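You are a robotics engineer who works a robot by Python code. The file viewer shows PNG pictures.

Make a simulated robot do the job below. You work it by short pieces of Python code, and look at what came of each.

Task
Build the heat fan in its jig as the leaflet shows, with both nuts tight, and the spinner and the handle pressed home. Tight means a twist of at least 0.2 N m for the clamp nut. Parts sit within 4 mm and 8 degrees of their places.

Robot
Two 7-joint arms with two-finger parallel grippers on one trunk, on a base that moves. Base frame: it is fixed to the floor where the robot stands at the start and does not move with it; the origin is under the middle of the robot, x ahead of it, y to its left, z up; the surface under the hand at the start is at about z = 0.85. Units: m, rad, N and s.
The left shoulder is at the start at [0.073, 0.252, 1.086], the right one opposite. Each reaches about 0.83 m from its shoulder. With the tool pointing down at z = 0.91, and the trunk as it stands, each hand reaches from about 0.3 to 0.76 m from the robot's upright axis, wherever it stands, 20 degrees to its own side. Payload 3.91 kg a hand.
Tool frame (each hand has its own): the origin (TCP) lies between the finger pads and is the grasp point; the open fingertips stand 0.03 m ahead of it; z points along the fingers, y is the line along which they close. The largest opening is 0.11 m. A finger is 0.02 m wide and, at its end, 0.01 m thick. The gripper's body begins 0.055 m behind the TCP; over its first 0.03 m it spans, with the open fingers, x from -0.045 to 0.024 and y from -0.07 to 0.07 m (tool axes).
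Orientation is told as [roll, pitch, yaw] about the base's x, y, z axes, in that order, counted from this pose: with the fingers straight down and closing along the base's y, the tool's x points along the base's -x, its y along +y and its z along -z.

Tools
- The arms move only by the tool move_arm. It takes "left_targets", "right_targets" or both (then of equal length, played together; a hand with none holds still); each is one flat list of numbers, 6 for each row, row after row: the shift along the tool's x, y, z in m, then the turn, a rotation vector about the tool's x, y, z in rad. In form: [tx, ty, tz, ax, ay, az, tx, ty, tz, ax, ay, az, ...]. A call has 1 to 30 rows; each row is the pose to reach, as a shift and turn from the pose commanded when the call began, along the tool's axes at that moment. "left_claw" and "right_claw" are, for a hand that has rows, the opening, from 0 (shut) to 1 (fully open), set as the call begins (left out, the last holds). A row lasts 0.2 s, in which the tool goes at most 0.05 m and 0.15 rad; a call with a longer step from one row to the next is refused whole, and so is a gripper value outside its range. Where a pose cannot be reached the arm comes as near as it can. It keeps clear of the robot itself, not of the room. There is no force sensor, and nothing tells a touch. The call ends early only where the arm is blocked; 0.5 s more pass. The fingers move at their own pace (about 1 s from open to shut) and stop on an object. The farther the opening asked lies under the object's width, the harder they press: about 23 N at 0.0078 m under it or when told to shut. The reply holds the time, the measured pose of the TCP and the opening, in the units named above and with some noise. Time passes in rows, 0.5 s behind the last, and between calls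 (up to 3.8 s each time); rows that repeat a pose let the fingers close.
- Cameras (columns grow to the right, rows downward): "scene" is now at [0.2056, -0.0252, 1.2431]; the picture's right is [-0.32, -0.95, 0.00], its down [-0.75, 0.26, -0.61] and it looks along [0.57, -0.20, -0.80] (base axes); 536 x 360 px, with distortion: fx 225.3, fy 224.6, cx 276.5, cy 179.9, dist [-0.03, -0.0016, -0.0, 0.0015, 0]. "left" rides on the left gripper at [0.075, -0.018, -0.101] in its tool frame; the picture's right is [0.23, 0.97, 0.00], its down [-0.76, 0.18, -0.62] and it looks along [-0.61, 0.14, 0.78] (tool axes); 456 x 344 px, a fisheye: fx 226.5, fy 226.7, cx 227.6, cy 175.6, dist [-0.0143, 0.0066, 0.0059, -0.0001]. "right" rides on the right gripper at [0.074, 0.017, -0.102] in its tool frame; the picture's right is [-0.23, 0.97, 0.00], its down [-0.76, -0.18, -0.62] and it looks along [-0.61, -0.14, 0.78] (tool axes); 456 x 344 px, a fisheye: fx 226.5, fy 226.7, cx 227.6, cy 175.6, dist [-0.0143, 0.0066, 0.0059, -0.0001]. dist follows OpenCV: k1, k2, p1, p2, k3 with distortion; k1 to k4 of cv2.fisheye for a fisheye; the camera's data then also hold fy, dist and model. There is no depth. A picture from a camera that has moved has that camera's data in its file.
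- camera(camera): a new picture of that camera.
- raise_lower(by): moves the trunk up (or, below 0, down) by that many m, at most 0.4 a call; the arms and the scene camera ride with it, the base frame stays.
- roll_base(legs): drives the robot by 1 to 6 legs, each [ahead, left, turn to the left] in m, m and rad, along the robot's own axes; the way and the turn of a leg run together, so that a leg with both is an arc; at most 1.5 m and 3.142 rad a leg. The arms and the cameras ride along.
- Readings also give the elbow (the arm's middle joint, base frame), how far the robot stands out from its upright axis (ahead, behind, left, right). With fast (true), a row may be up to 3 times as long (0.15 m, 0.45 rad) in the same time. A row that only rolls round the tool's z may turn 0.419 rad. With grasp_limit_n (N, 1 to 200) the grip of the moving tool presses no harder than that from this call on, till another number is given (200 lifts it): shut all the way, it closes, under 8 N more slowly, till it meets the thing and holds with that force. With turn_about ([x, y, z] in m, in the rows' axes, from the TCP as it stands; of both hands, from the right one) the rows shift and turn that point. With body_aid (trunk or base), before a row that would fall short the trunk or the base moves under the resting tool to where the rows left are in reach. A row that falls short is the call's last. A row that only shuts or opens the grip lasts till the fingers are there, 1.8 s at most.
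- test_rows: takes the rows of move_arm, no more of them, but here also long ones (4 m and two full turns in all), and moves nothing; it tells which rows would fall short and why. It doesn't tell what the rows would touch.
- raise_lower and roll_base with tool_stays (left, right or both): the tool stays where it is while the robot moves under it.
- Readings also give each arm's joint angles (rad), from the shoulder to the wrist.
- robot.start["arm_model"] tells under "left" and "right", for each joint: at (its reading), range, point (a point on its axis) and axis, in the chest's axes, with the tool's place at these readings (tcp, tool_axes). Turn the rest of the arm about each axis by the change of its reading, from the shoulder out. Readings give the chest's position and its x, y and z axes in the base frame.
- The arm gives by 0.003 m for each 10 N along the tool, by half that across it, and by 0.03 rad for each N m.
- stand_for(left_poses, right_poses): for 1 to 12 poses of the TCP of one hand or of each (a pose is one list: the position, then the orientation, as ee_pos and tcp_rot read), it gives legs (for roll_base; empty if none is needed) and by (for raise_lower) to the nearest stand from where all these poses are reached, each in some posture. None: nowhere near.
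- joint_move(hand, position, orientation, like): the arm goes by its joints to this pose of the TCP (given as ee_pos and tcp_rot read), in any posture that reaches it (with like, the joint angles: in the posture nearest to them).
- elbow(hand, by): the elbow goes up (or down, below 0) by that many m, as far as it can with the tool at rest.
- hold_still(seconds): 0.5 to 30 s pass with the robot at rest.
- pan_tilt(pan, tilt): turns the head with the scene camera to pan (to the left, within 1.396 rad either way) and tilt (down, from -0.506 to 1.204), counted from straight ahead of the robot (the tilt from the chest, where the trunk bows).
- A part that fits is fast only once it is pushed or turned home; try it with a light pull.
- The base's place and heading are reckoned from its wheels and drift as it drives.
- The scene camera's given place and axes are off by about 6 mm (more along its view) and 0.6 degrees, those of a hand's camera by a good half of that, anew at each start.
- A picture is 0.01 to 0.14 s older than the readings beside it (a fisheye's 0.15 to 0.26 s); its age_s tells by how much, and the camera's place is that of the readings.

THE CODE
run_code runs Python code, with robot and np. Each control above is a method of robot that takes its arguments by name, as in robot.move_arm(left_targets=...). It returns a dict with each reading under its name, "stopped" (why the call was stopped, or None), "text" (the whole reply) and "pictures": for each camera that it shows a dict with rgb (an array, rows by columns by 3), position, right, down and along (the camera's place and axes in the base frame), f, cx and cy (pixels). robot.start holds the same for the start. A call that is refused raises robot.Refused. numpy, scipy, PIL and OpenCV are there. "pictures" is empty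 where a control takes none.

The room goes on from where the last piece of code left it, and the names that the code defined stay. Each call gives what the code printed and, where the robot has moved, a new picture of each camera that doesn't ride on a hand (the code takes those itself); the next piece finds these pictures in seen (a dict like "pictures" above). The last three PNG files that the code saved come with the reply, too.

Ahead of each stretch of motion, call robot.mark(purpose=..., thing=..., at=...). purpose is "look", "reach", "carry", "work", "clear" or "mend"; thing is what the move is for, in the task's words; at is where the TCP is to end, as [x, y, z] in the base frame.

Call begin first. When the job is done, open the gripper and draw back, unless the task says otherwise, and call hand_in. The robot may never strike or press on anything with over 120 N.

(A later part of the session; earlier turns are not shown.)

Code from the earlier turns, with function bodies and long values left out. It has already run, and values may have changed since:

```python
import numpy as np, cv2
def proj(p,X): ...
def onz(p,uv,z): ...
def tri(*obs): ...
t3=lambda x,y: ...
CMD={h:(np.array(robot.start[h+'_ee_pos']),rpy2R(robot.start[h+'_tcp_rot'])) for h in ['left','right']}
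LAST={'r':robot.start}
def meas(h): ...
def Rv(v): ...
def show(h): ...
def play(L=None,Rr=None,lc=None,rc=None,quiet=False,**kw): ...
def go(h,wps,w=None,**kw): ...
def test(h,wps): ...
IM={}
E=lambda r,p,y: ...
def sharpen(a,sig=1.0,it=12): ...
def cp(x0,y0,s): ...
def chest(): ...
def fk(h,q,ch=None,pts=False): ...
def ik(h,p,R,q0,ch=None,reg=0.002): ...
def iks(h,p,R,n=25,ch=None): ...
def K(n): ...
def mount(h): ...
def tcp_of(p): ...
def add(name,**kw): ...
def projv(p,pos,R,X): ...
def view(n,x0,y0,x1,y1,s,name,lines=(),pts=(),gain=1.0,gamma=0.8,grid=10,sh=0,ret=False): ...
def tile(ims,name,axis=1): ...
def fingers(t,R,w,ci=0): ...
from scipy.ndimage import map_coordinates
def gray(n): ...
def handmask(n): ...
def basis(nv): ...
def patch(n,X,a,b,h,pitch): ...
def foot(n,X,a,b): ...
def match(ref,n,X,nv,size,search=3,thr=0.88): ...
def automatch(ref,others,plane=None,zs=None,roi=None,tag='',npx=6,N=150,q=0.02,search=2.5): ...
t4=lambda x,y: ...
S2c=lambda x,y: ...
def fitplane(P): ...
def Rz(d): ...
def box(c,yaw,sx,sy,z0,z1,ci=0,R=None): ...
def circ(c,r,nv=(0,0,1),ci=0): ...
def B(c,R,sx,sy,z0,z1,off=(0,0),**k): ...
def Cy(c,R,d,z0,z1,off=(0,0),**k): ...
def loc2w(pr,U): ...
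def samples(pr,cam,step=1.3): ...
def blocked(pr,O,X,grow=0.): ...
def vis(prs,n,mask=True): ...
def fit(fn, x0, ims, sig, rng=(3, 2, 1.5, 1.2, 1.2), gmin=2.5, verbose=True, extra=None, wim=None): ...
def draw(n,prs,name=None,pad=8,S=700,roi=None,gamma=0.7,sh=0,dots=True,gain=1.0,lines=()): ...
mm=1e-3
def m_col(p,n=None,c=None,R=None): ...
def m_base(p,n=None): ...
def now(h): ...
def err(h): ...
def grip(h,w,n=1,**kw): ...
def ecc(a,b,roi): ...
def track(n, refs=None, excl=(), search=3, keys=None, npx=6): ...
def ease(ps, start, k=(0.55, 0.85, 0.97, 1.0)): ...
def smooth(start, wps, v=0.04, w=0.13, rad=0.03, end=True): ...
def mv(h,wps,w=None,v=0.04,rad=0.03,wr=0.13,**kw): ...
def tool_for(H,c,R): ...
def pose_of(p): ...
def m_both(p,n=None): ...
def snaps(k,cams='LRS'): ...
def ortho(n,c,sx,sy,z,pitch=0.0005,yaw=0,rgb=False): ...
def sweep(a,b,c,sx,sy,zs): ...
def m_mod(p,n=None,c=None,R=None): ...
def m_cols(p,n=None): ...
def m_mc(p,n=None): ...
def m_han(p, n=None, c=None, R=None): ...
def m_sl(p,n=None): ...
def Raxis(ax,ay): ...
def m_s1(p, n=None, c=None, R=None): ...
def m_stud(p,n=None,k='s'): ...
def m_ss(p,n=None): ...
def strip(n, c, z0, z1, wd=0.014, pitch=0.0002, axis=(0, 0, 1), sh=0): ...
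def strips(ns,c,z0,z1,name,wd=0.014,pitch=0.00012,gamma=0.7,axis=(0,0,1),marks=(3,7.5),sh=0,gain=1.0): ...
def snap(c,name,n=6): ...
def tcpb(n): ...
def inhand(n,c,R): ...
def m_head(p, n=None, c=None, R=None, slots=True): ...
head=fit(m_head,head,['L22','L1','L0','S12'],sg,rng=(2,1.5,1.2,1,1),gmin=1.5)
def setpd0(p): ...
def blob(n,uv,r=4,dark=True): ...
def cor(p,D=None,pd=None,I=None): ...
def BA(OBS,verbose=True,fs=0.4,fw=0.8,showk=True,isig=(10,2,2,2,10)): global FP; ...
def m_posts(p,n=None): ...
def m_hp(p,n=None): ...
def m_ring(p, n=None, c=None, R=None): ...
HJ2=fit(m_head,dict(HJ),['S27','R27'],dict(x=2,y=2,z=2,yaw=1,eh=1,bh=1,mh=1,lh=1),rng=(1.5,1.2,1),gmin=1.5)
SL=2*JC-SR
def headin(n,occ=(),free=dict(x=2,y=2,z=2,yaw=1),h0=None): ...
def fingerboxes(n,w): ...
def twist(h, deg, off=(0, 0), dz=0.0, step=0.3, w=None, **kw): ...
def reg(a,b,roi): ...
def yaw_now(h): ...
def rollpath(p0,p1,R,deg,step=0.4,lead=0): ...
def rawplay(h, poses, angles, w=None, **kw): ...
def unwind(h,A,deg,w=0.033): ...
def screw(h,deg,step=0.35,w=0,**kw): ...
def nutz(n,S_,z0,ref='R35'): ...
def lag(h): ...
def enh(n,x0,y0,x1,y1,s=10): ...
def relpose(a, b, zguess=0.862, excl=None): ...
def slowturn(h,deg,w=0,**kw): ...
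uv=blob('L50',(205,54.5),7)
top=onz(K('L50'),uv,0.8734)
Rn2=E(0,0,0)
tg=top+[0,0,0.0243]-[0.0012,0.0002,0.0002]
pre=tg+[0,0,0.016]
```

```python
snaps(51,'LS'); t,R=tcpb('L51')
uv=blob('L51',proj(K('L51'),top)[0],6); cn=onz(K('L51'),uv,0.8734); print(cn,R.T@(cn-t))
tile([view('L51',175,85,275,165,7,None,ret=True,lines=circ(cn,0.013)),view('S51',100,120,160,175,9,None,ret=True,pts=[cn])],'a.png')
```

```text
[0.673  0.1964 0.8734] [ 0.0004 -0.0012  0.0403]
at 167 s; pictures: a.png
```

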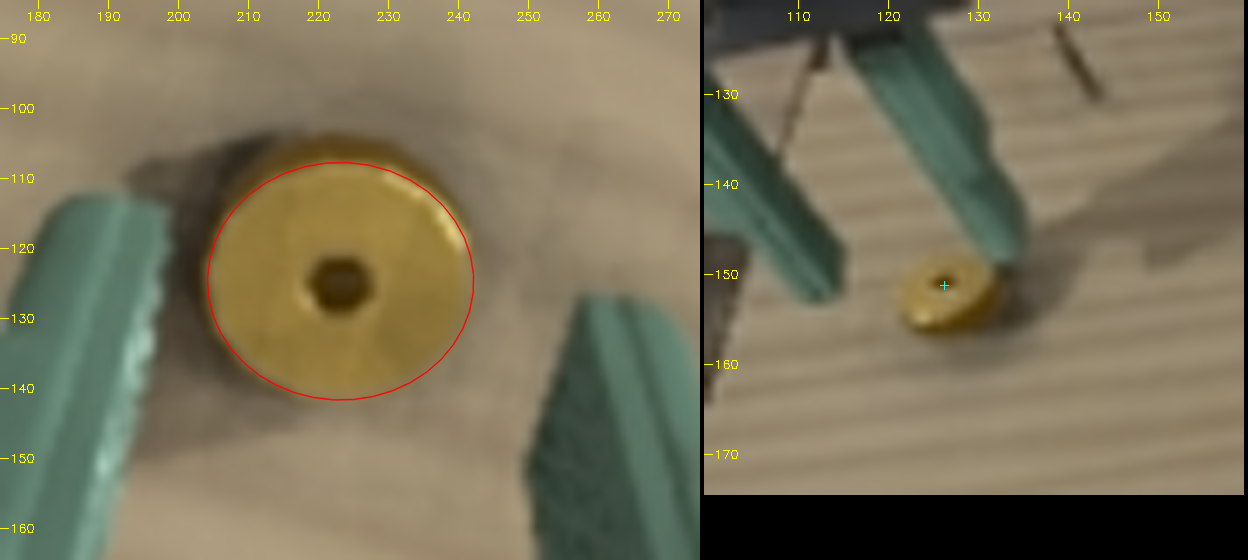

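```python
robot.mark(purpose='reach',thing='nut',at=[float(v) for v in tg])
mv('left',[(tg+[-0.0002,-0.0007,0],Rn2,0.01)])
grip('left',0)
snaps(52,'LS'); t,R=tcpb('L52'); uvh=blob('L52',(224.5,137.5),6); cn=onz(K('L52'),uvh,0.8736)
Hn=inhand('L52',cn,np.eye(3)); print(uvh,Hn[0],t)
view('L52',185,100,265,170,7,'a.png',lines=circ(cn,0.013)+circ(cn,0.003))
```

```text
left t 168.1 pos [0.6718 0.1954 0.8974] err mm [-0.7 -0.2 -0.1] rot err [0.003 0.001 0.002] open 0.0356 q [2.023, 0.321, -1.508, 0.867, 1.497, -1.571, 0.545] 
left t 168.7 pos [0.6718 0.1954 0.8973] err mm [-0.7 -0.2 -0.2] rot err [0.004 0.001 0.002] open 0.0251 q [2.023, 0.321, -1.508, 0.867, 1.497, -1.571, 0.545] 
[224.3881 139.402 ] [-0.0014  0.0002  0.0241] [0.6719 0.1951 0.8977]
at 169 s; pictures: scene, a.png
```

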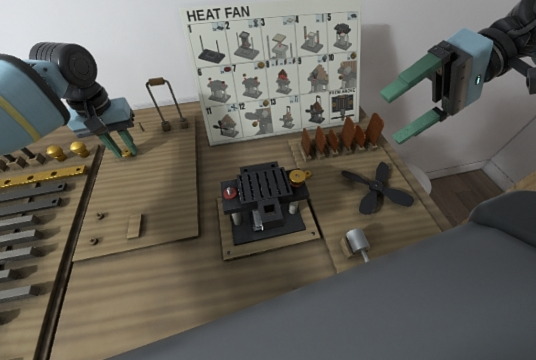

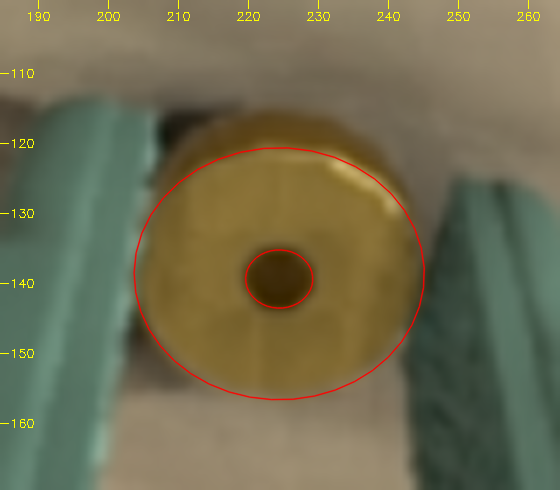

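```python
Rn=E(0,0,68); o=np.array([-0.0014,0.0001,0])
AL=np.array([0.4045,-0.0198,1.0165]); t=AL-Rn@o; c0=CMD['left'][0]
test('left',[(c0+[0,0,0.05],Rn2),([0.53,0.08,1.03],E(0,0,35)),(t,Rn),(t-[0,0,0.014],Rn)]+[(AL-[0,0,0.013],E(0,0,a)) for a in range(35,-256,-30)])
robot.mark(purpose='carry',thing='nut',at=[float(t[0]),float(t[1]),1.005])
mv('left',[(c0+[-0.01,0,0.05],None,0.025),([0.53,0.08,1.035],E(0,0,35)),(t+[0.015,0.012,0.016],Rn),(t+[0,0,0.008],Rn,0.015),(t,Rn,0.008)],rad=0.02)
```

```text
left hand would fall short: row 13, 14 (row 13: joint 1, 7 at its end (1 is at the shoulder); short by 0.002 m and 0.89 rad; another posture of the arm reaches the last pose; with body_aid the robot looks for a place from which the rows are in reach)
left t 172.3 pos [ 0.405  -0.0198  1.0152] err mm [ 0.9  1.3 -1.3] rot err [-0.0035 -0.0007  0.0032] open 0.0251 q [2.222, 0.183, -1.412, 1.805, 1.749, -1.714, 2.834]
at 172 s; pictures: scene
```

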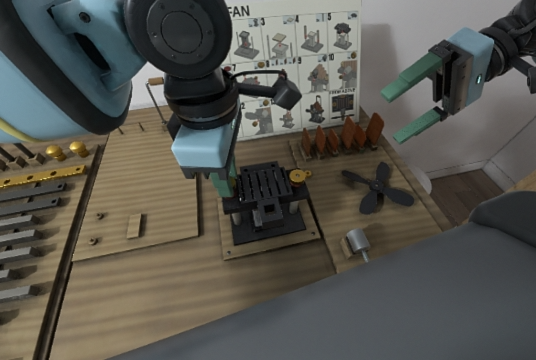

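```python
snaps(53); err('left')
t,R=tcpb('L53'); uv=blob('L53',uvh,6); cw=onz(K('L53'),uv,(t+R@Hn[0])[2]); print(uv,uvh,cw)
occ=m_ring(dict(x=cw[0]*1e3,y=cw[1]*1e3,z=cw[2]*1e3,d=28,t=12))+fingerboxes('L53',0.026)
hh=headin('L53',occ=occ,h0=dict(head,x=400,y=-75,z=947,yaw=-5.6,rx=0,ry=0))
c,R_=pose_of(hh); print('stud',c+R_@[0,0.056,0])
draw('L53',m_head(hh),'a.png',S=800,roi=(120,0,330,180),gamma=0.55,gain=1.3)
strips(['L53','S53','R53','R48'],SL,0.945,1.015,'b.png',wd=0.018,pitch=0.0001,marks=(3,13))
```

```text
left true [ 0.404  -0.0224  1.0182] err mm [-0.07 -1.25  1.68] rot mrad [-2.6 -1.3 -0.7]
[224.5072 139.5275] [224.3881 139.402 ] [ 0.4048 -0.0197  0.9926]
x=399.85(0.03) y=-75.56(0.02) z=946.78(0.09) yaw=-6.23(0.04) | n 1190 med 0.19
stud [ 0.4059 -0.0199  0.9468]
L53 picture right = [ 0.98 -0.18  0.  ]
S53 picture right = [ 0.02 -1.    0.  ]
R53 picture right = [ 0.98 -0.21  0.  ]
R48 picture right = [ 0.98 -0.21  0.  ]
at 172 s; pictures: a.png, b.png
```

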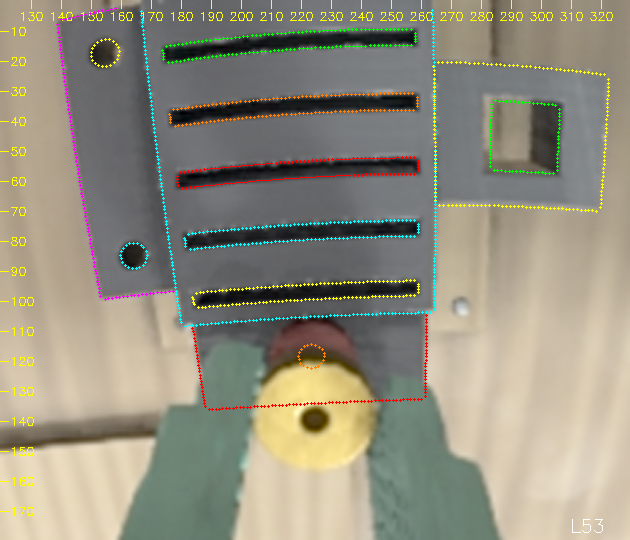

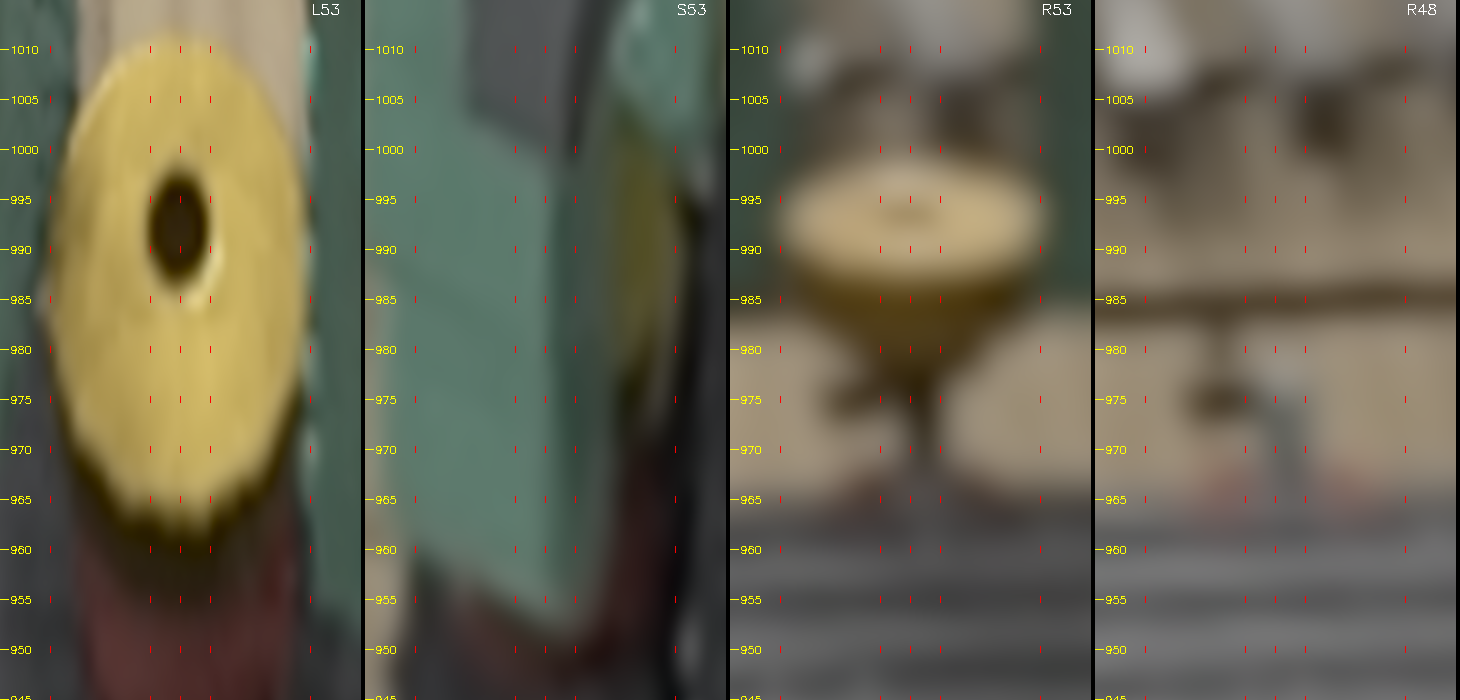

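```python
c0,Rc=CMD['left']; d=np.array([0.0007,-0.0001,0])
mv('left',[(c0+d+[0,0,-0.002],Rc,0.004),(c0+d+[0,0,-0.008],Rc,0.003)],rad=0.001)
e,_=err('left'); ez=(e[2]+meas('left')[0][2]-CMD['left'][0][2])/2; print(ez)
if ez<0.002:
    c0,Rc=CMD['left']; mv('left',[([c0[0],c0[1],1.0028],Rc,0.003)]); err('left')
snaps(54,'LR')
strips(['L53','L54','R53','R54'],SL,0.945,1.015,'b.png',wd=0.018,pitch=0.0001,marks=(3,13))
```

```text
left t 173.4 pos [ 0.4063 -0.0205  1.0085] err mm [1.5 0.7 0. ] rot err [-0.0017 -0.0015  0.0032] open 0.0251 q [2.208, 0.185, -1.424, 1.812, 1.733, -1.703, 2.833] 
left true [ 0.4049 -0.0225  1.0085] err mm [ 0.16 -1.31 -0.05] rot mrad [-1.5 -0.1  1.3]
-2.388466241887155e-05
left t 174.2 pos [ 0.4048 -0.0211  1.0067] err mm [0.  0.1 3.9] rot err [-0.002  -0.0024  0.0032] open 0.0251 q [2.204, 0.185, -1.426, 1.813, 1.728, -1.702, 2.834] 
left true [ 0.4053 -0.0222  1.0068] err mm [ 0.58 -0.92  3.99] rot mrad [-2.5 -1.2 -0. ]
L53 picture right = [ 0.98 -0.18  0.  ]
L54 picture right = [ 0.98 -0.18  0.  ]
R53 picture right = [ 0.98 -0.21  0.  ]
R54 picture right = [ 0.98 -0.21  0.  ]
at 174 s; pictures: scene, b.png
```

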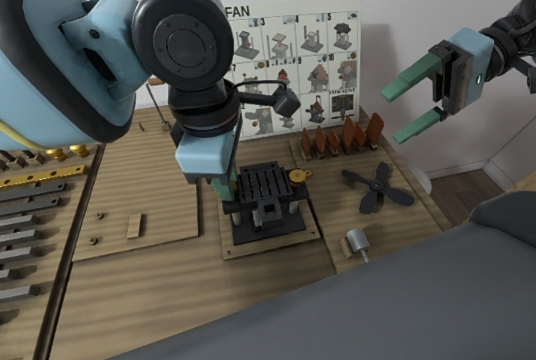

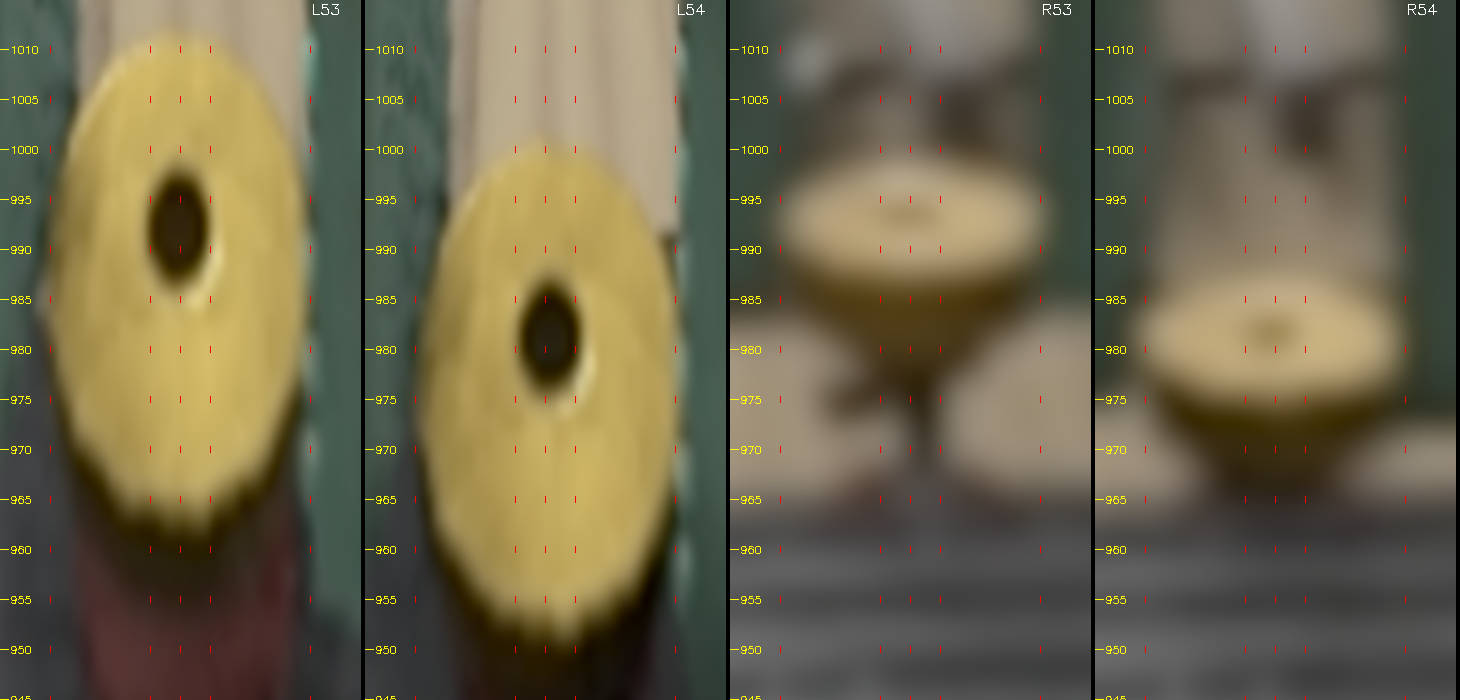

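```python
robot.mark(purpose='work',thing='nut',at=[0.405,-0.02,1.004])
twist('left',315,off=(-0.0014,0.0001),step=0.35)
c,R=CMD['left']; AL=c+R@np.array([-0.0014,0.0001,0]); AL[2]=1.0040; print(AL)
def nutzL(n,ref='R48'):
    s=(reg(ref,n,(222,18,272,50))+reg(ref,n,(165,35,225,110)))/2
    g=IM[n]['rgb']; z0=0.979; u0=proj(K(ref),SL+[0,0,z0])[0]+s; k=(proj(K(ref),SL+[0,0,z0+.001])-proj(K(ref),SL+[0,0,z0]))[0,0]
    us=np.arange(u0[0]-6,u0[0]+6,0.1); pr=np.mean([map_coordinates(g.mean(2),[np.full(len(us),u0[1]+dv),us],order=3) for dv in (1.5,2.5)],0)
    d=np.gradient(pr); return round(z0*1e3+(us[d.argmax()]-u0[0])/k+5.3,2)
print('start',nutzL('R54')); snap('right','Rt'); print(nutzL('Rt'))
for i in range(3):
    unwind('left',AL,315); screw('left',315); snap('right','Rt'); print('stroke',i+2,'nut top',nutzL('Rt'))
```

```text
left t 177.8 pos [ 0.4064 -0.021   1.0059] err mm [0.6 0.1 3.1] rot err [-0.0034 -0.0047  0.0018] open 0.025 q [2.155, 0.182, -1.396, 1.813, 1.691, -1.733, -2.66] 
[ 0.4052 -0.0199  1.004 ]
start 981.73
980.81
left t 181.4 pos [ 0.4061 -0.0196  1.0039] err mm [ 0.9  0.3 -0.1] rot err [-0.0026 -0.0011  0.0062] open 0.0326 q [2.491, 0.187, -1.747, 1.82, 1.948, -1.384, 2.754] 
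left t 185.5 pos [ 0.4052 -0.019   1.0035] err mm [ 0.   0.9 -0.5] rot err [-0.0004  0.0009  0.0008] open 0.0249 q [2.121, 0.183, -1.386, 1.822, 1.667, -1.747, -2.66] 
stroke 2 nut top 979.7
left t 189.2 pos [ 0.4049 -0.0197  1.003 ] err mm [-0.3  0.2 -1. ] rot err [-0.002  -0.0024  0.0022] open 0.033 q [2.402, 0.195, -1.674, 1.82, 1.876, -1.457, 2.782] 
left t 193.7 pos [ 0.4064 -0.0203  1.0041] err mm [ 1.2 -0.4  0.1] rot err [ 0.0035 -0.0007  0.0038] open 0.0243 q [2.098, 0.18, -1.379, 1.82, 1.653, -1.758, -2.658] 
stroke 3 nut top 978.78
left t 198.2 pos [ 0.4068 -0.0193  1.0045] err mm [1.6 0.6 0.5] rot err [ 0.0015  0.0037 -0.0008] open 0.0328 q [2.388, 0.195, -1.665, 1.817, 1.869, -1.47, 2.777] 
left t 202.8 pos [ 0.4055 -0.0189  1.0028] err mm [ 0.3  1.  -1.2] rot err [ 0.0049 -0.0012  0.0008] open 0.0246 q [2.117, 0.182, -1.382, 1.82, 1.665, -1.752, -2.658] 
stroke 4 nut top 977.5
at 203 s; pictures: scene
```

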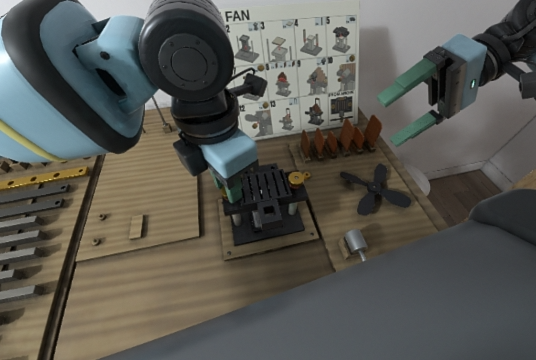

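```python
AL[2]=1.0035
unwind('left',AL,315); screw('left',270); snap('right','Rt'); print(nutzL('Rt'))
for i in range(2):
    slowturn('left',17,w=None); print('lag',lag('left'))
snap('left','L55',10); snap('right','Rt'); print(nutzL('Rt'))
view('L55',185,100,265,170,7,'a.png')
```

```text
left t 207.6 pos [ 0.406  -0.019   1.0031] err mm [ 0.8  0.9 -0.4] rot err [-0.0041  0.0006  0.0002] open 0.0325 q [2.386, 0.197, -1.665, 1.82, 1.868, -1.464, 2.782] 
left t 211.3 pos [ 0.4059 -0.0193  1.0026] err mm [ 0.7  0.6 -0.9] rot err [0.0028 0.0043 0.0104] open 0.0235 q [2.128, 0.185, -1.407, 1.817, 1.676, -1.728, -1.869] 
974.55
left t 212.9 pos [ 0.4057 -0.0193  1.0027] err mm [ 0.5  0.6 -0.8] rot err [ 0.0009 -0.002   0.0041] open 0.0233 q [2.114, 0.183, -1.391, 1.822, 1.662, -1.742, -2.168] 
lag 4.730669132229279
left t 214.0 pos [ 0.4065 -0.0213  1.0037] err mm [ 1.3 -1.4  0.2] rot err [0.     0.     0.0058] open 0.0244 q [2.1, 0.18, -1.375, 1.819, 1.653, -1.758, -2.463] 
lag 6.0089523354424355
977.5
at 214 s; pictures: scene, a.png
```

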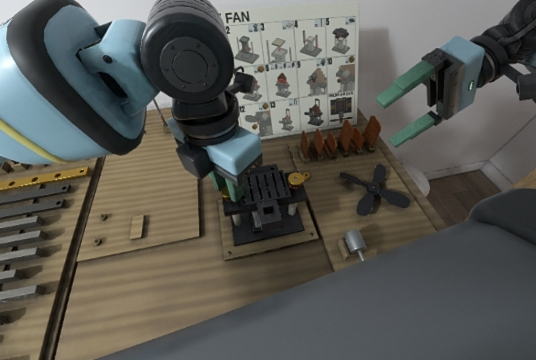

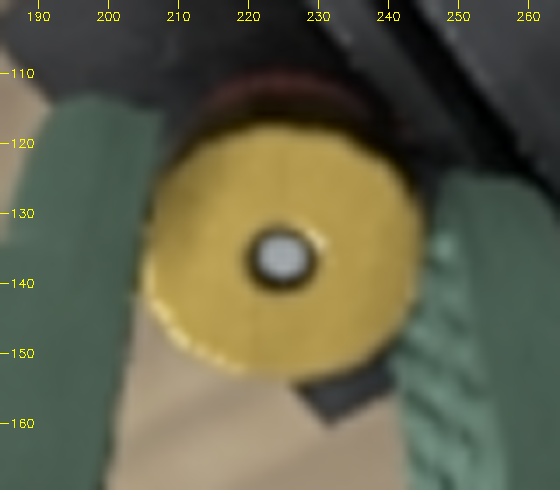

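```python
unwind('left',AL,270)
screw('left',100,step=0.3); print('lag',lag('left'))
for i in range(2):
    slowturn('left',15,w=None); print('lag',lag('left'))
snap('left','L56',10); snap('right','Rt'); print(nutzL('Rt'))
grip('left',0.034,n=2); print('lag',lag('left')); snap('left','L57',10)
relpose('L56','L57'); print(yaw_now('left'))
```

```text
left t 217.7 pos [ 0.4063 -0.0204  1.0057] err mm [ 1.1 -0.5  2.2] rot err [ 0.0033  0.0022 -0.0024] open 0.0333 q [2.246, 0.194, -1.497, 1.813, 1.763, -1.635, 2.224] 
left t 219.8 pos [ 0.4045 -0.0196  1.0041] err mm [-0.7  0.3  0.6] rot err [-0.0018 -0.0008  0.0099] open 0.0246 q [2.168, 0.19, -1.419, 1.82, 1.702, -1.709, 0.504] 
lag 9.142262078345924
left t 220.9 pos [ 0.4045 -0.0194  1.0041] err mm [-0.7  0.5  0.6] rot err [-0.0053  0.0012  0.0017] open 0.0251 q [2.152, 0.188, -1.403, 1.82, 1.691, -1.724, 0.237] 
lag 1.6490543362835375
left t 222.1 pos [ 0.4045 -0.0195  1.0041] err mm [-0.7  0.4  0.6] rot err [-0.003   0.0003 -0.0025] open 0.0238 q [2.14, 0.185, -1.388, 1.82, 1.681, -1.74, -0.026] 
lag -2.191784294009197
977.31
left t 222.8 pos [ 0.4044 -0.0196  1.0041] err mm [-0.8  0.3  0.6] rot err [-0.003   0.0003 -0.0025] open 0.0338 q [2.14, 0.185, -1.388, 1.82, 1.681, -1.74, -0.028] 
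lag -2.3852051746475875
n 136 shift mm [-0.06 -0.01  0.06] turn mrad [ -0.48  -0.09 -10.05] res 0.062
-95.99999999999999
at 223 s; pictures: scene
```

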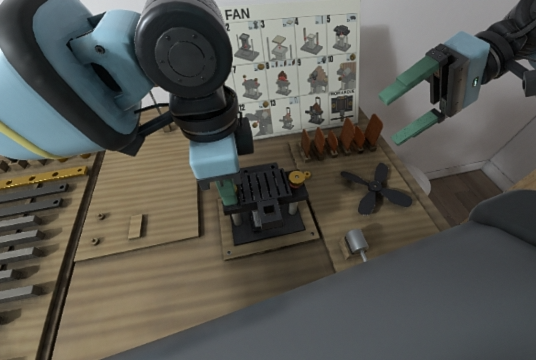

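```python
tC=cp(280,95,6)
# near top corner, far top corner, near foot in the first head picture
for nm,a,b in [('f1 far top',tC(161,163),t3(679,486)),('f2 far top',tC(250,152),t3(623,497)),('f3 far top',tC(327,168),t3(574,488)),('f4 far top',tC(433,88),t3(514,522)),('f1 foot',tC(180,340),t3(668,391)),('f2 foot',tC(266,325),t3(615,399)),('f3 foot',tC(352,315),t3(566,405)),('f4 foot',tC(436,298),t3(516,411)),('f5 foot',tC(516,287),t3(469,417)),('f6 foot',tC(595,275),t3(423,424))]:
    print(nm,tri((K('S0'),a),(K('R0'),b)))
tile([view('S22',295,95,400,160,8,None,ret=True,sh=0.5),view('R3',130,155,220,240,7,None,ret=True,sh=1)],'a.png')
tile([view('L0',0,50,65,110,10,None,ret=True),view('L1',0,105,60,170,10,None,ret=True)],'b.png')
view('L14',130,60,260,170,8,'c.png')
```

```text
f1 far top (array([ 0.5564, -0.2203,  0.9232]), [0.2, 0.3])
f2 far top (array([ 0.561 , -0.2594,  0.9156]), [0.7, 0.8])
f3 far top (array([ 0.5549, -0.2923,  0.9038]), [0.4, 0.5])
f4 far top (array([ 0.5506, -0.3277,  0.9355]), [0.4, 0.5])
f1 foot (array([ 0.5187, -0.2189,  0.8665]), [0.0, 0.0])
f2 foot (array([ 0.5174, -0.2555,  0.864 ]), [0.1, 0.1])
f3 foot (array([ 0.5132, -0.2905,  0.8629]), [0.6, 0.6])
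f4 foot (array([ 0.5074, -0.3245,  0.8667]), [0.4, 0.4])
f5 foot (array([ 0.504 , -0.3603,  0.8648]), [0.3, 0.3])
f6 foot (array([ 0.5015, -0.398 ,  0.862 ]), [0.1, 0.1])
at 223 s; pictures: a.png, b.png, c.png
```

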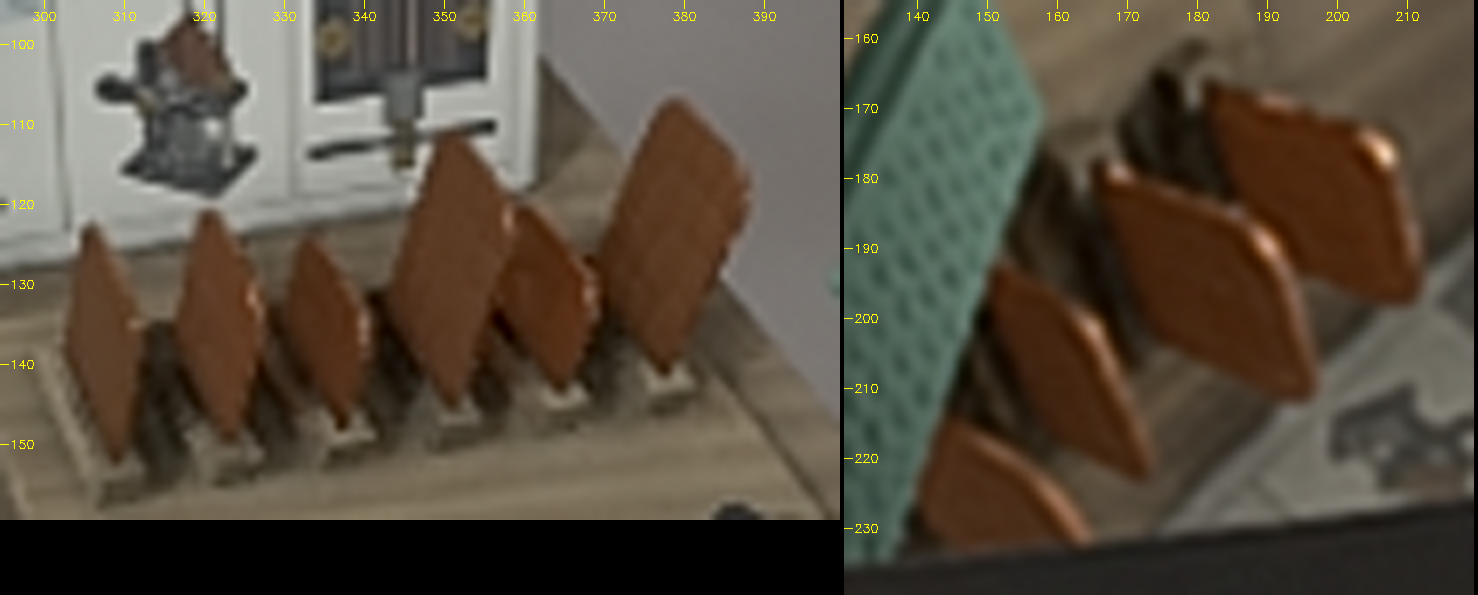

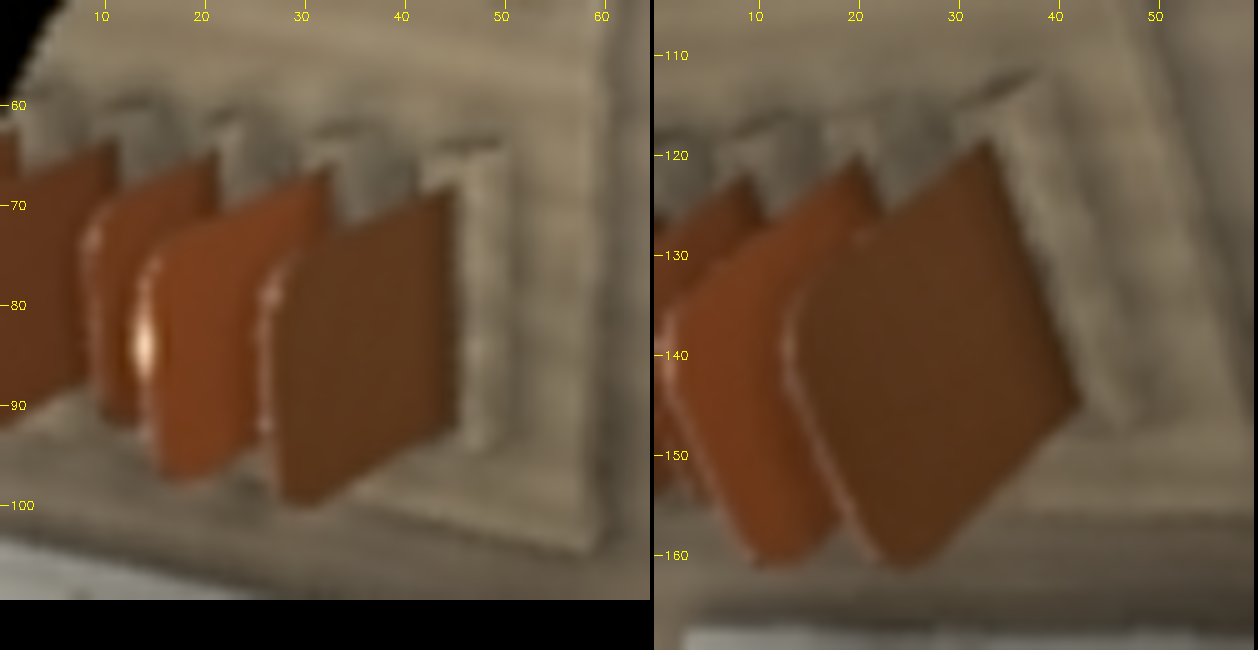

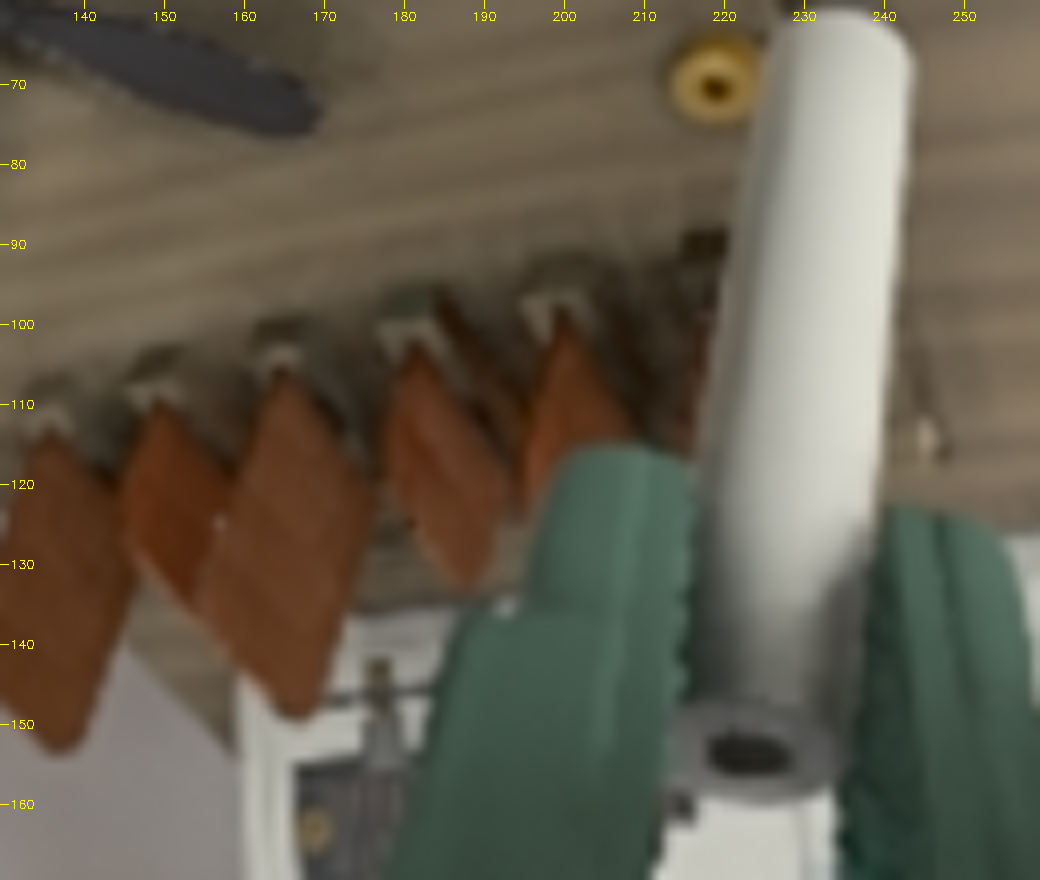

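```python
_samples0=samples
def samples(pr,cam,step=1.3):
    if 'rad' not in pr: return _samples0(pr,cam,step)
    o=(cam['position']-pr['c'])@pr['R']; hx,hy,hz=pr['h']; r=pr['rad']; ds=np.linalg.norm(o)/226*step; P=[];M=[]
    z0=-hz+pr.get('hide',0)
    for s in (1,-1):
        for z in np.arange(z0+0.002,hz-r,ds): P.append((s*hx,z)); M.append((s,0))
        for a in np.arange(0,np.pi/2,ds/r): P.append((s*(hx-r+r*np.cos(a)),hz-r+r*np.sin(a))); M.append((s*np.cos(a),np.sin(a)))
    for x in np.arange(-hx+r,hx-r,ds): P.append((x,hz)); M.append((0,1))
    if not pr.get('hide'):
        for x in np.arange(-hx+0.003,hx-0.003,ds): P.append((x,-hz)); M.append((0,-1))
    P=np.array(P); M=np.array(M); vis_=((o[[0,2]]-P)*M).sum(1)>0; sy=np.where(vis_,-1,1)*np.sign(o[1])
    U=np.stack([P[:,0]/hx,sy,P[:,1]/hz],1); T=np.stack([-M[:,1]/hx,0*sy,M[:,0]/hz],1)*0.02
    if abs(o[1])<hy*1.0:   # seen edge on: both faces' borders
        U=np.concatenate([U[vis_]*[1,1,1],U[vis_]*[1,-1,1]]); T=np.concatenate([T[vis_]]*2)
    return U,T
def Rfin(p,k=''): return Rz(p['yaw'+k])@Rv(np.radians([p.get('rx'+k,0),p.get('ry'+k,0),0]))
def finprim(c,R,H,W=49.5,t=3,r=9,hide=0.): return B(c,R,W*mm,t*mm,0,H*mm,rad=r*mm,hide=hide*mm)
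def m_rack(p,n=None):
    return [finprim(np.array([p['x%d'%i],p['y%d'%i],861])*mm,Rfin(p,str(i)),p['H'+KIND[i]],p['W'],p['t'],p['r'],hide=10) for i in RACK]
KIND={1:'m',2:'m',3:'s',4:'t',5:'s',6:'t'}; RACK=[1,2,3,4,5,6]
rack=dict(W=49.5,t=3,r=9,Hm=61,Hs=47,Ht=77)
for i in RACK: rack.update({'x%d'%i:540-3.5*(i-1),'y%d'%i:-220.5-35.4*(i-1),'yaw%d'%i:-5.6,'rx%d'%i:0})
sg=dict(W=2,t=0.5,r=3,Hm=5,Hs=5,Ht=5)
for i in RACK: sg.update({'x%d'%i:4,'y%d'%i:3,'yaw%d'%i:0.5,'rx%d'%i:0.5})
ims=['S22','S3','R3','R0','L0','L1','L14']
rack=fit(m_rack,rack,ims,sg,rng=(4,3,2,1.5,1.2,1.2))
tile([draw(n,m_rack(rack),S=750) for n in ['S22','R3']],'a.png'); tile([draw(n,m_rack(rack),S=600) for n in ['R0','L1','L14']],'b.png')
```

```text
W=49.03(0.24) t=2.41(0.21) r=9.00(3.00) Hm=60.40(0.21) Hs=41.97(0.30) Ht=77.63(0.35) x1=539.62(0.14) y1=-219.88(0.28) yaw1=-5.75(0.29) rx1=0.11(0.33) x2=535.57(0.17) y2=-254.59(0.29) yaw2=-6.50(0.30) rx2=0.07(0.34) x3=532.54(0.25) y3=-290.47(0.31) yaw3=-5.14(0.33) rx3=0.25(0.43) x4=527.61(0.24) y4=-323.87(0.40) yaw4=-6.13(0.32) rx4=0.26(0.33) x5=526.04(0.52) y5=-361.47(0.54) yaw5=-5.51(0.42) rx5=0.06(0.48) x6=519.87(0.46) y6=-393.96(0.71) yaw6=-5.87(0.35) rx6=-0.08(0.37) | n 1458 med 0.24
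at 223 s; pictures: a.png, b.png
```

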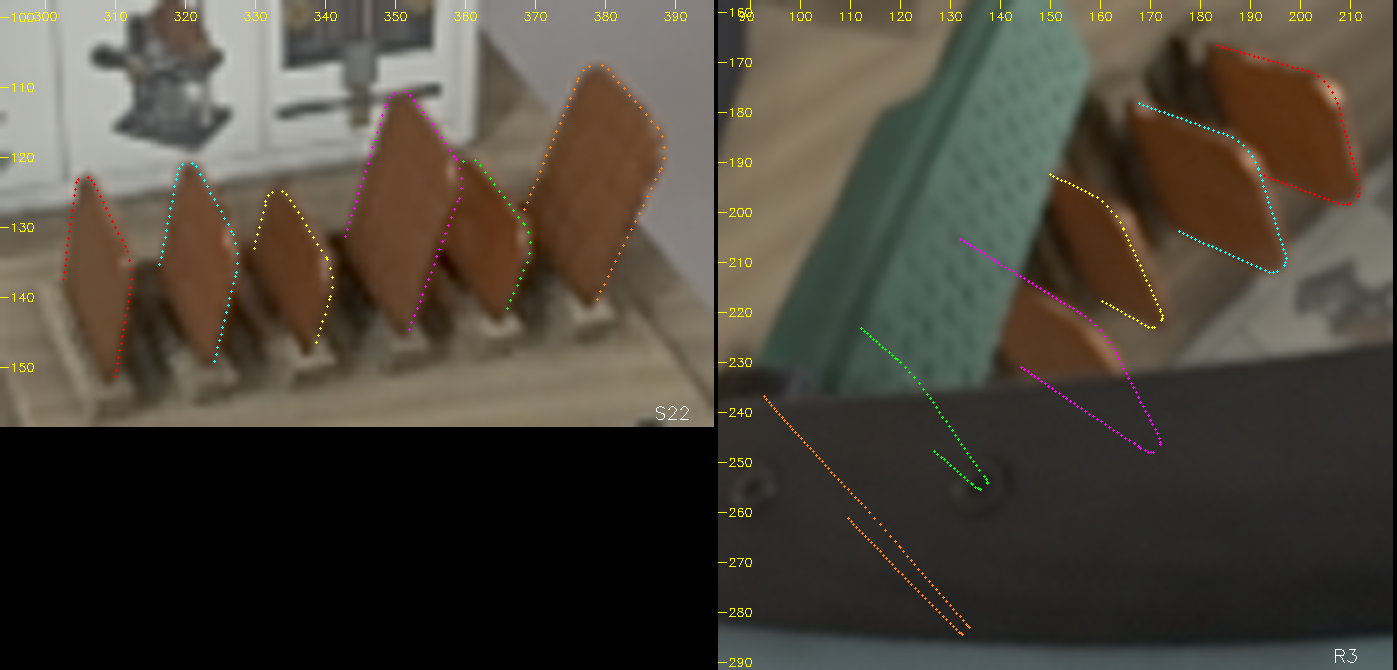

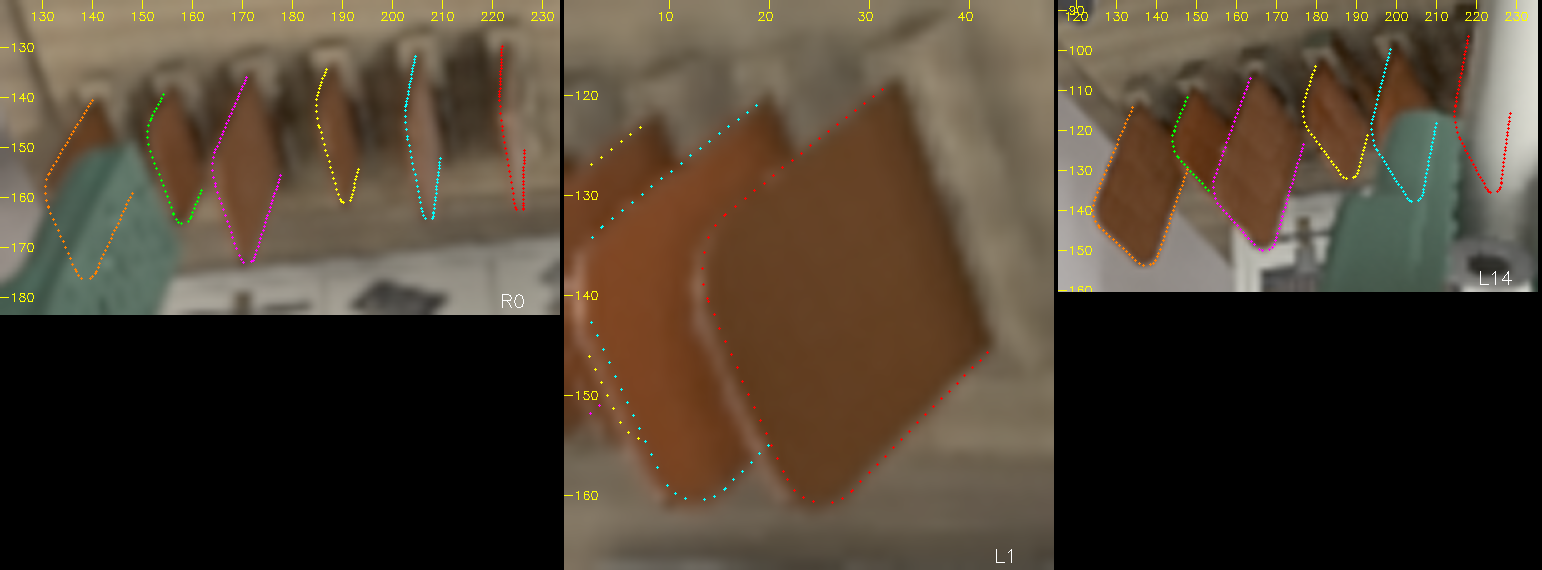

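```python
def fin0(i): return np.array([0.5396,-0.2200,0.861])+Rz(-5.6)@np.array([0,-0.035*(i-1),0])
HF={'s':0.042,'m':0.060,'t':0.078}
parkL=(np.array([0.385,0.115,1.015]),Rz(-14)@E(-72,0,0))
c0,Rc=CMD['left']
wl=[(c0+[0,0,0.04],Rc,0.025),([0.41,0.07,1.06],Rz(-55)@E(-30,0,0)),(parkL[0],parkL[1])]
test('left',[(w[0],w[1]) for w in wl])
Rf=E(0,0,-5.6); tg=fin0(3)+[0,0,HF['s']-0.014+0.03]; pre=tg+[0,0,0.03]
wr=[([0.48,-0.305,1.04],E(22,0,-3)),(pre+[0,0,0.035],Rf),(pre,Rf,0.02)]
test('right',[(w[0],w[1]) for w in wr]+[(tg,Rf),(tg+[0,0,0.13],Rf),([0.40,-0.11,1.04],Rf),([0.40,-0.04,1.03],Rf),([0.40,-0.08,1.08],Rf)])
```

```text
every row is in reach
right hand would fall short: row 7, 8 (row 7: the arm would meet the other arm; short by 0.071 m and 0.0 rad; no clear posture reaches the last pose from here; it does with the base 0.1 m ahead and 0.0 to the left; with body_aid the robot looks for a place from which the rows are in reach)
at 223 s; pictures: scene
```

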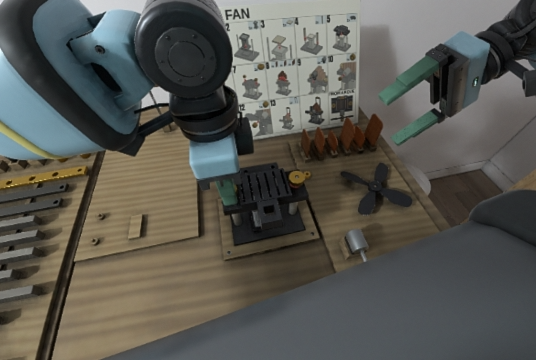

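```python
robot.mark(purpose='reach',thing='fin',at=[float(v) for v in tg])
pl=smooth(CMD['left'],wl,rad=0.02); pr=smooth(CMD['right'],wr,v=0.025,w=0.09)
play(L=pl,Rr=pr,lc=1.0,rc=0.016/0.11)
```

```text
left t 226.9 pos [0.3854 0.1156 1.0137] err mm [ 0.4  0.6 -1.3] rot err [0.0011 0.0018 0.0063] open 0.1095 q [1.555, 1.058, -1.082, 2.124, 2.419, -0.935, 0.456] 
right t 226.9 pos [ 0.5328 -0.2913  0.9482] err mm [ 0.  -1.6 -0.8] rot err [-0.0019  0.0012 -0.0003] open 0.0162 q [1.892, 0.869, -1.244, 1.705, -1.663, 1.773, -2.234]
at 227 s; pictures: scene
```

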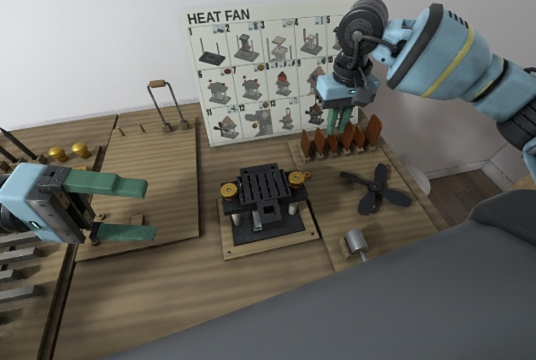

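```python
snaps(58); err('right'); err('left')
for n in ['L58','R58','S58']: track(n,search=4)
r2=fit(m_rack,rack,['R58'],{**{'x%d'%i:3 for i in RACK},**{'y%d'%i:3 for i in RACK}},rng=(4,3,2,1.5,1.2))
t,R=tcpb('R58'); print(t)
draw('R58',m_rack(r2),'a.png',S=1300,roi=(60,40,400,230),lines=fingers(t,R,0.019),sh=1)
HJ=fit(m_head,dict(HJ2,eh=13,bh=24.3,mh=24.2,lh=19.3,z=947.2,yaw=-6.2),['S58','L58'],dict(x=2,y=2,z=2,yaw=1),rng=(3,2,1.5,1.2,1),gmin=1.5)
tile([draw('S58',m_head(HJ),S=700,gamma=0.6),draw('L58',m_head(HJ),S=900,gamma=0.6,pad=35)],'b.png')
```

```text
right true [ 0.5336 -0.293   0.9507] err mm [ 0.78 -3.38  1.75] rot mrad [-1.7 -0.2 -1. ]
left true [0.3862 0.1145 1.0146] err mm [ 1.2  -0.51 -0.38] rot mrad [1.1 1.8 2.9]
L58 tracked 10
R58 tracked 13
S58 tracked 104
x1=540.04(0.13) y1=-220.96(0.07) x2=539.57(0.31) y2=-254.65(0.07) x3=535.10(0.42) y3=-291.22(0.11) x4=527.32(0.14) y4=-323.73(0.13) x5=525.55(0.16) y5=-361.78(0.13) x6=521.91(0.10) y6=-396.00(0.17) | n 644 med 0.25
[ 0.5332 -0.2922  0.9495]
x=400.33(0.10) y=-75.32(0.06) z=947.17(0.08) yaw=-6.45(0.09) | n 1483 med 0.3
at 227 s; pictures: a.png, b.png
```

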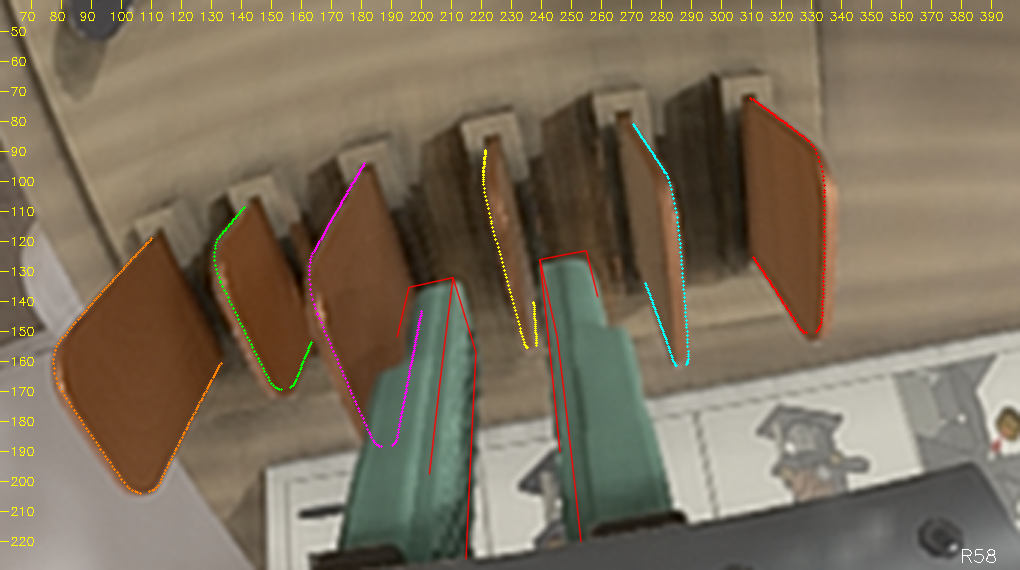

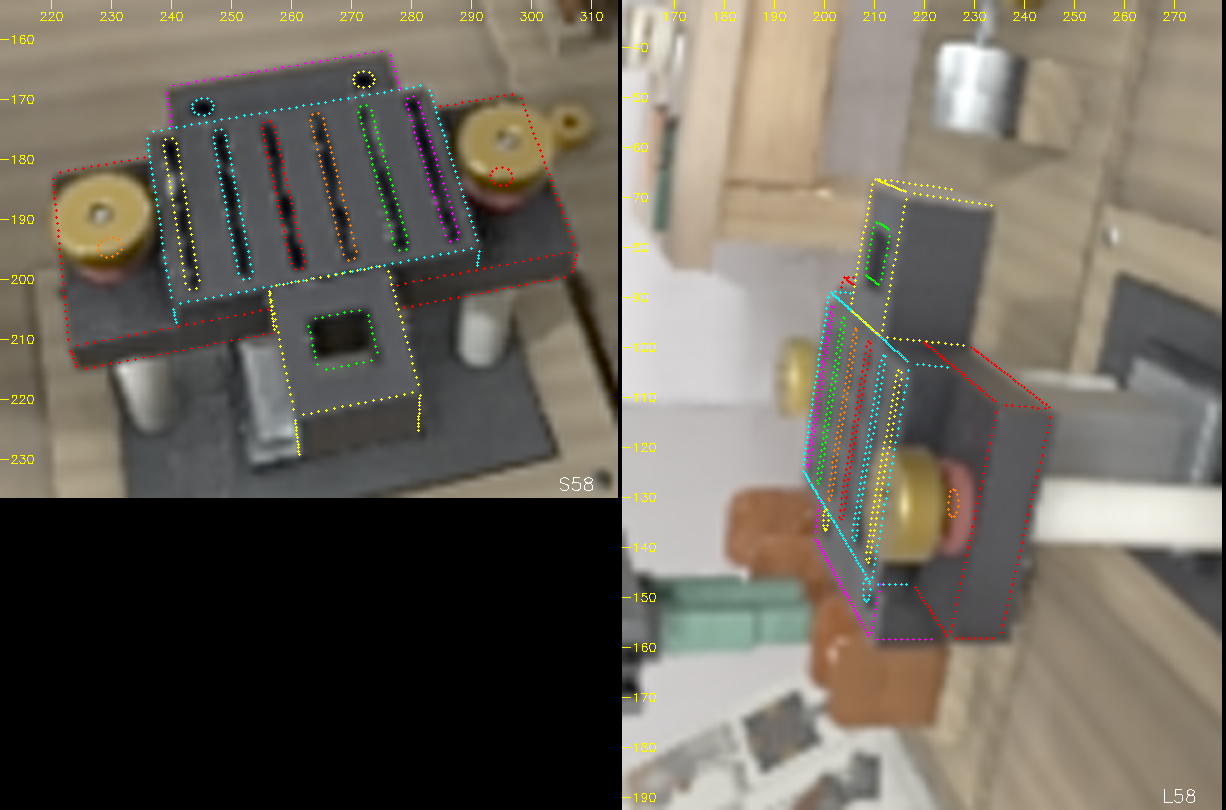

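```python
c0,Rc=CMD['right']
mv('right',[([c0[0]-0.0005,c0[1]+0.0013,tg[2]],Rc,0.015)],w=0.013)
grip('right',0); err('right')
```

```text
right t 228.1 pos [ 0.5327 -0.2902  0.9195] err mm [ 0.4 -1.8  0.5] rot err [-0.0019  0.0012 -0.0003] open 0.0133 q [1.84, 0.874, -1.262, 1.71, -1.702, 1.719, -2.238] 
right t 228.7 pos [ 0.5328 -0.2898  0.9194] err mm [ 0.5 -1.4  0.4] rot err [ 0.0001  0.001  -0.0003] open 0.0023 q [1.84, 0.873, -1.262, 1.71, -1.702, 1.717, -2.238] 
right true [ 0.531  -0.2911  0.9195] err mm [-1.26 -2.76  0.53] rot mrad [-3.1  0.5 -0.2]
at 229 s; pictures: scene
```

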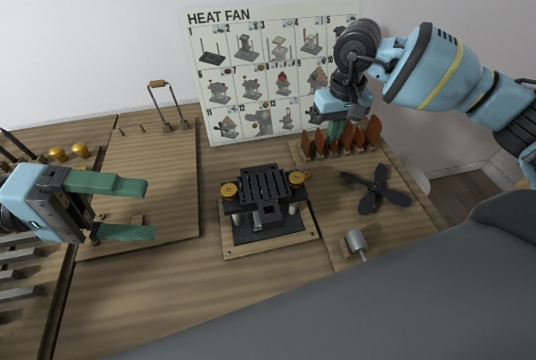

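```python
snaps(59,'RS'); t,R=tcpb('R59'); print(t)
BR=np.array([0.0004,-0.0012,0.0004])
def slot(i): return np.array([HJ['x'],HJ['y'],HJ['z']+HJ['bh']])*mm+Rz(HJ['yaw'])@np.array([0,(i-2.5)*0.014,0])
Hf=np.array([0,0,t[2]-0.861]); Hf[0]=(R.T@(fin0(3)-t))[0]; print(Hf)
RJ=E(0,0,HJ['yaw'])
def carry_fin(i,Hf,R=None,lift=0.045):
    R=RJ if R is None else R
    t=slot(i)+[0,0,0.004]-R@Hf-BR; c0,Rc=CMD['right']
    robot.mark(purpose='carry',thing='fin',at=[float(t[0]),float(t[1]),float(t[2]-0.014)])
    zt=max(t[2]+0.016,0.95+Hf[2])
    mv('right',[(c0+[0,0,lift],Rc,0.025),([c0[0]-0.04,c0[1]+0.02,zt-0.01],Rc),([t[0]+0.03,t[1]-0.02,zt+0.004],R),(t+[0,0,0.011],R,0.02),(t,R,0.006)],rad=0.02)
carry_fin(0,Hf,lift=0.075)
```

```text
[ 0.5319 -0.2904  0.9195]
[-0.0008  0.      0.0585]
right t 232.1 pos [ 0.3956 -0.112   1.0333] err mm [ 0.4 -3.2 -0.2] rot err [-0.0034 -0.0036  0.0035] open 0.0023 q [2.161, 0.567, -1.299, 2.093, -1.347, 1.812, -1.471]
at 232 s; pictures: scene
```

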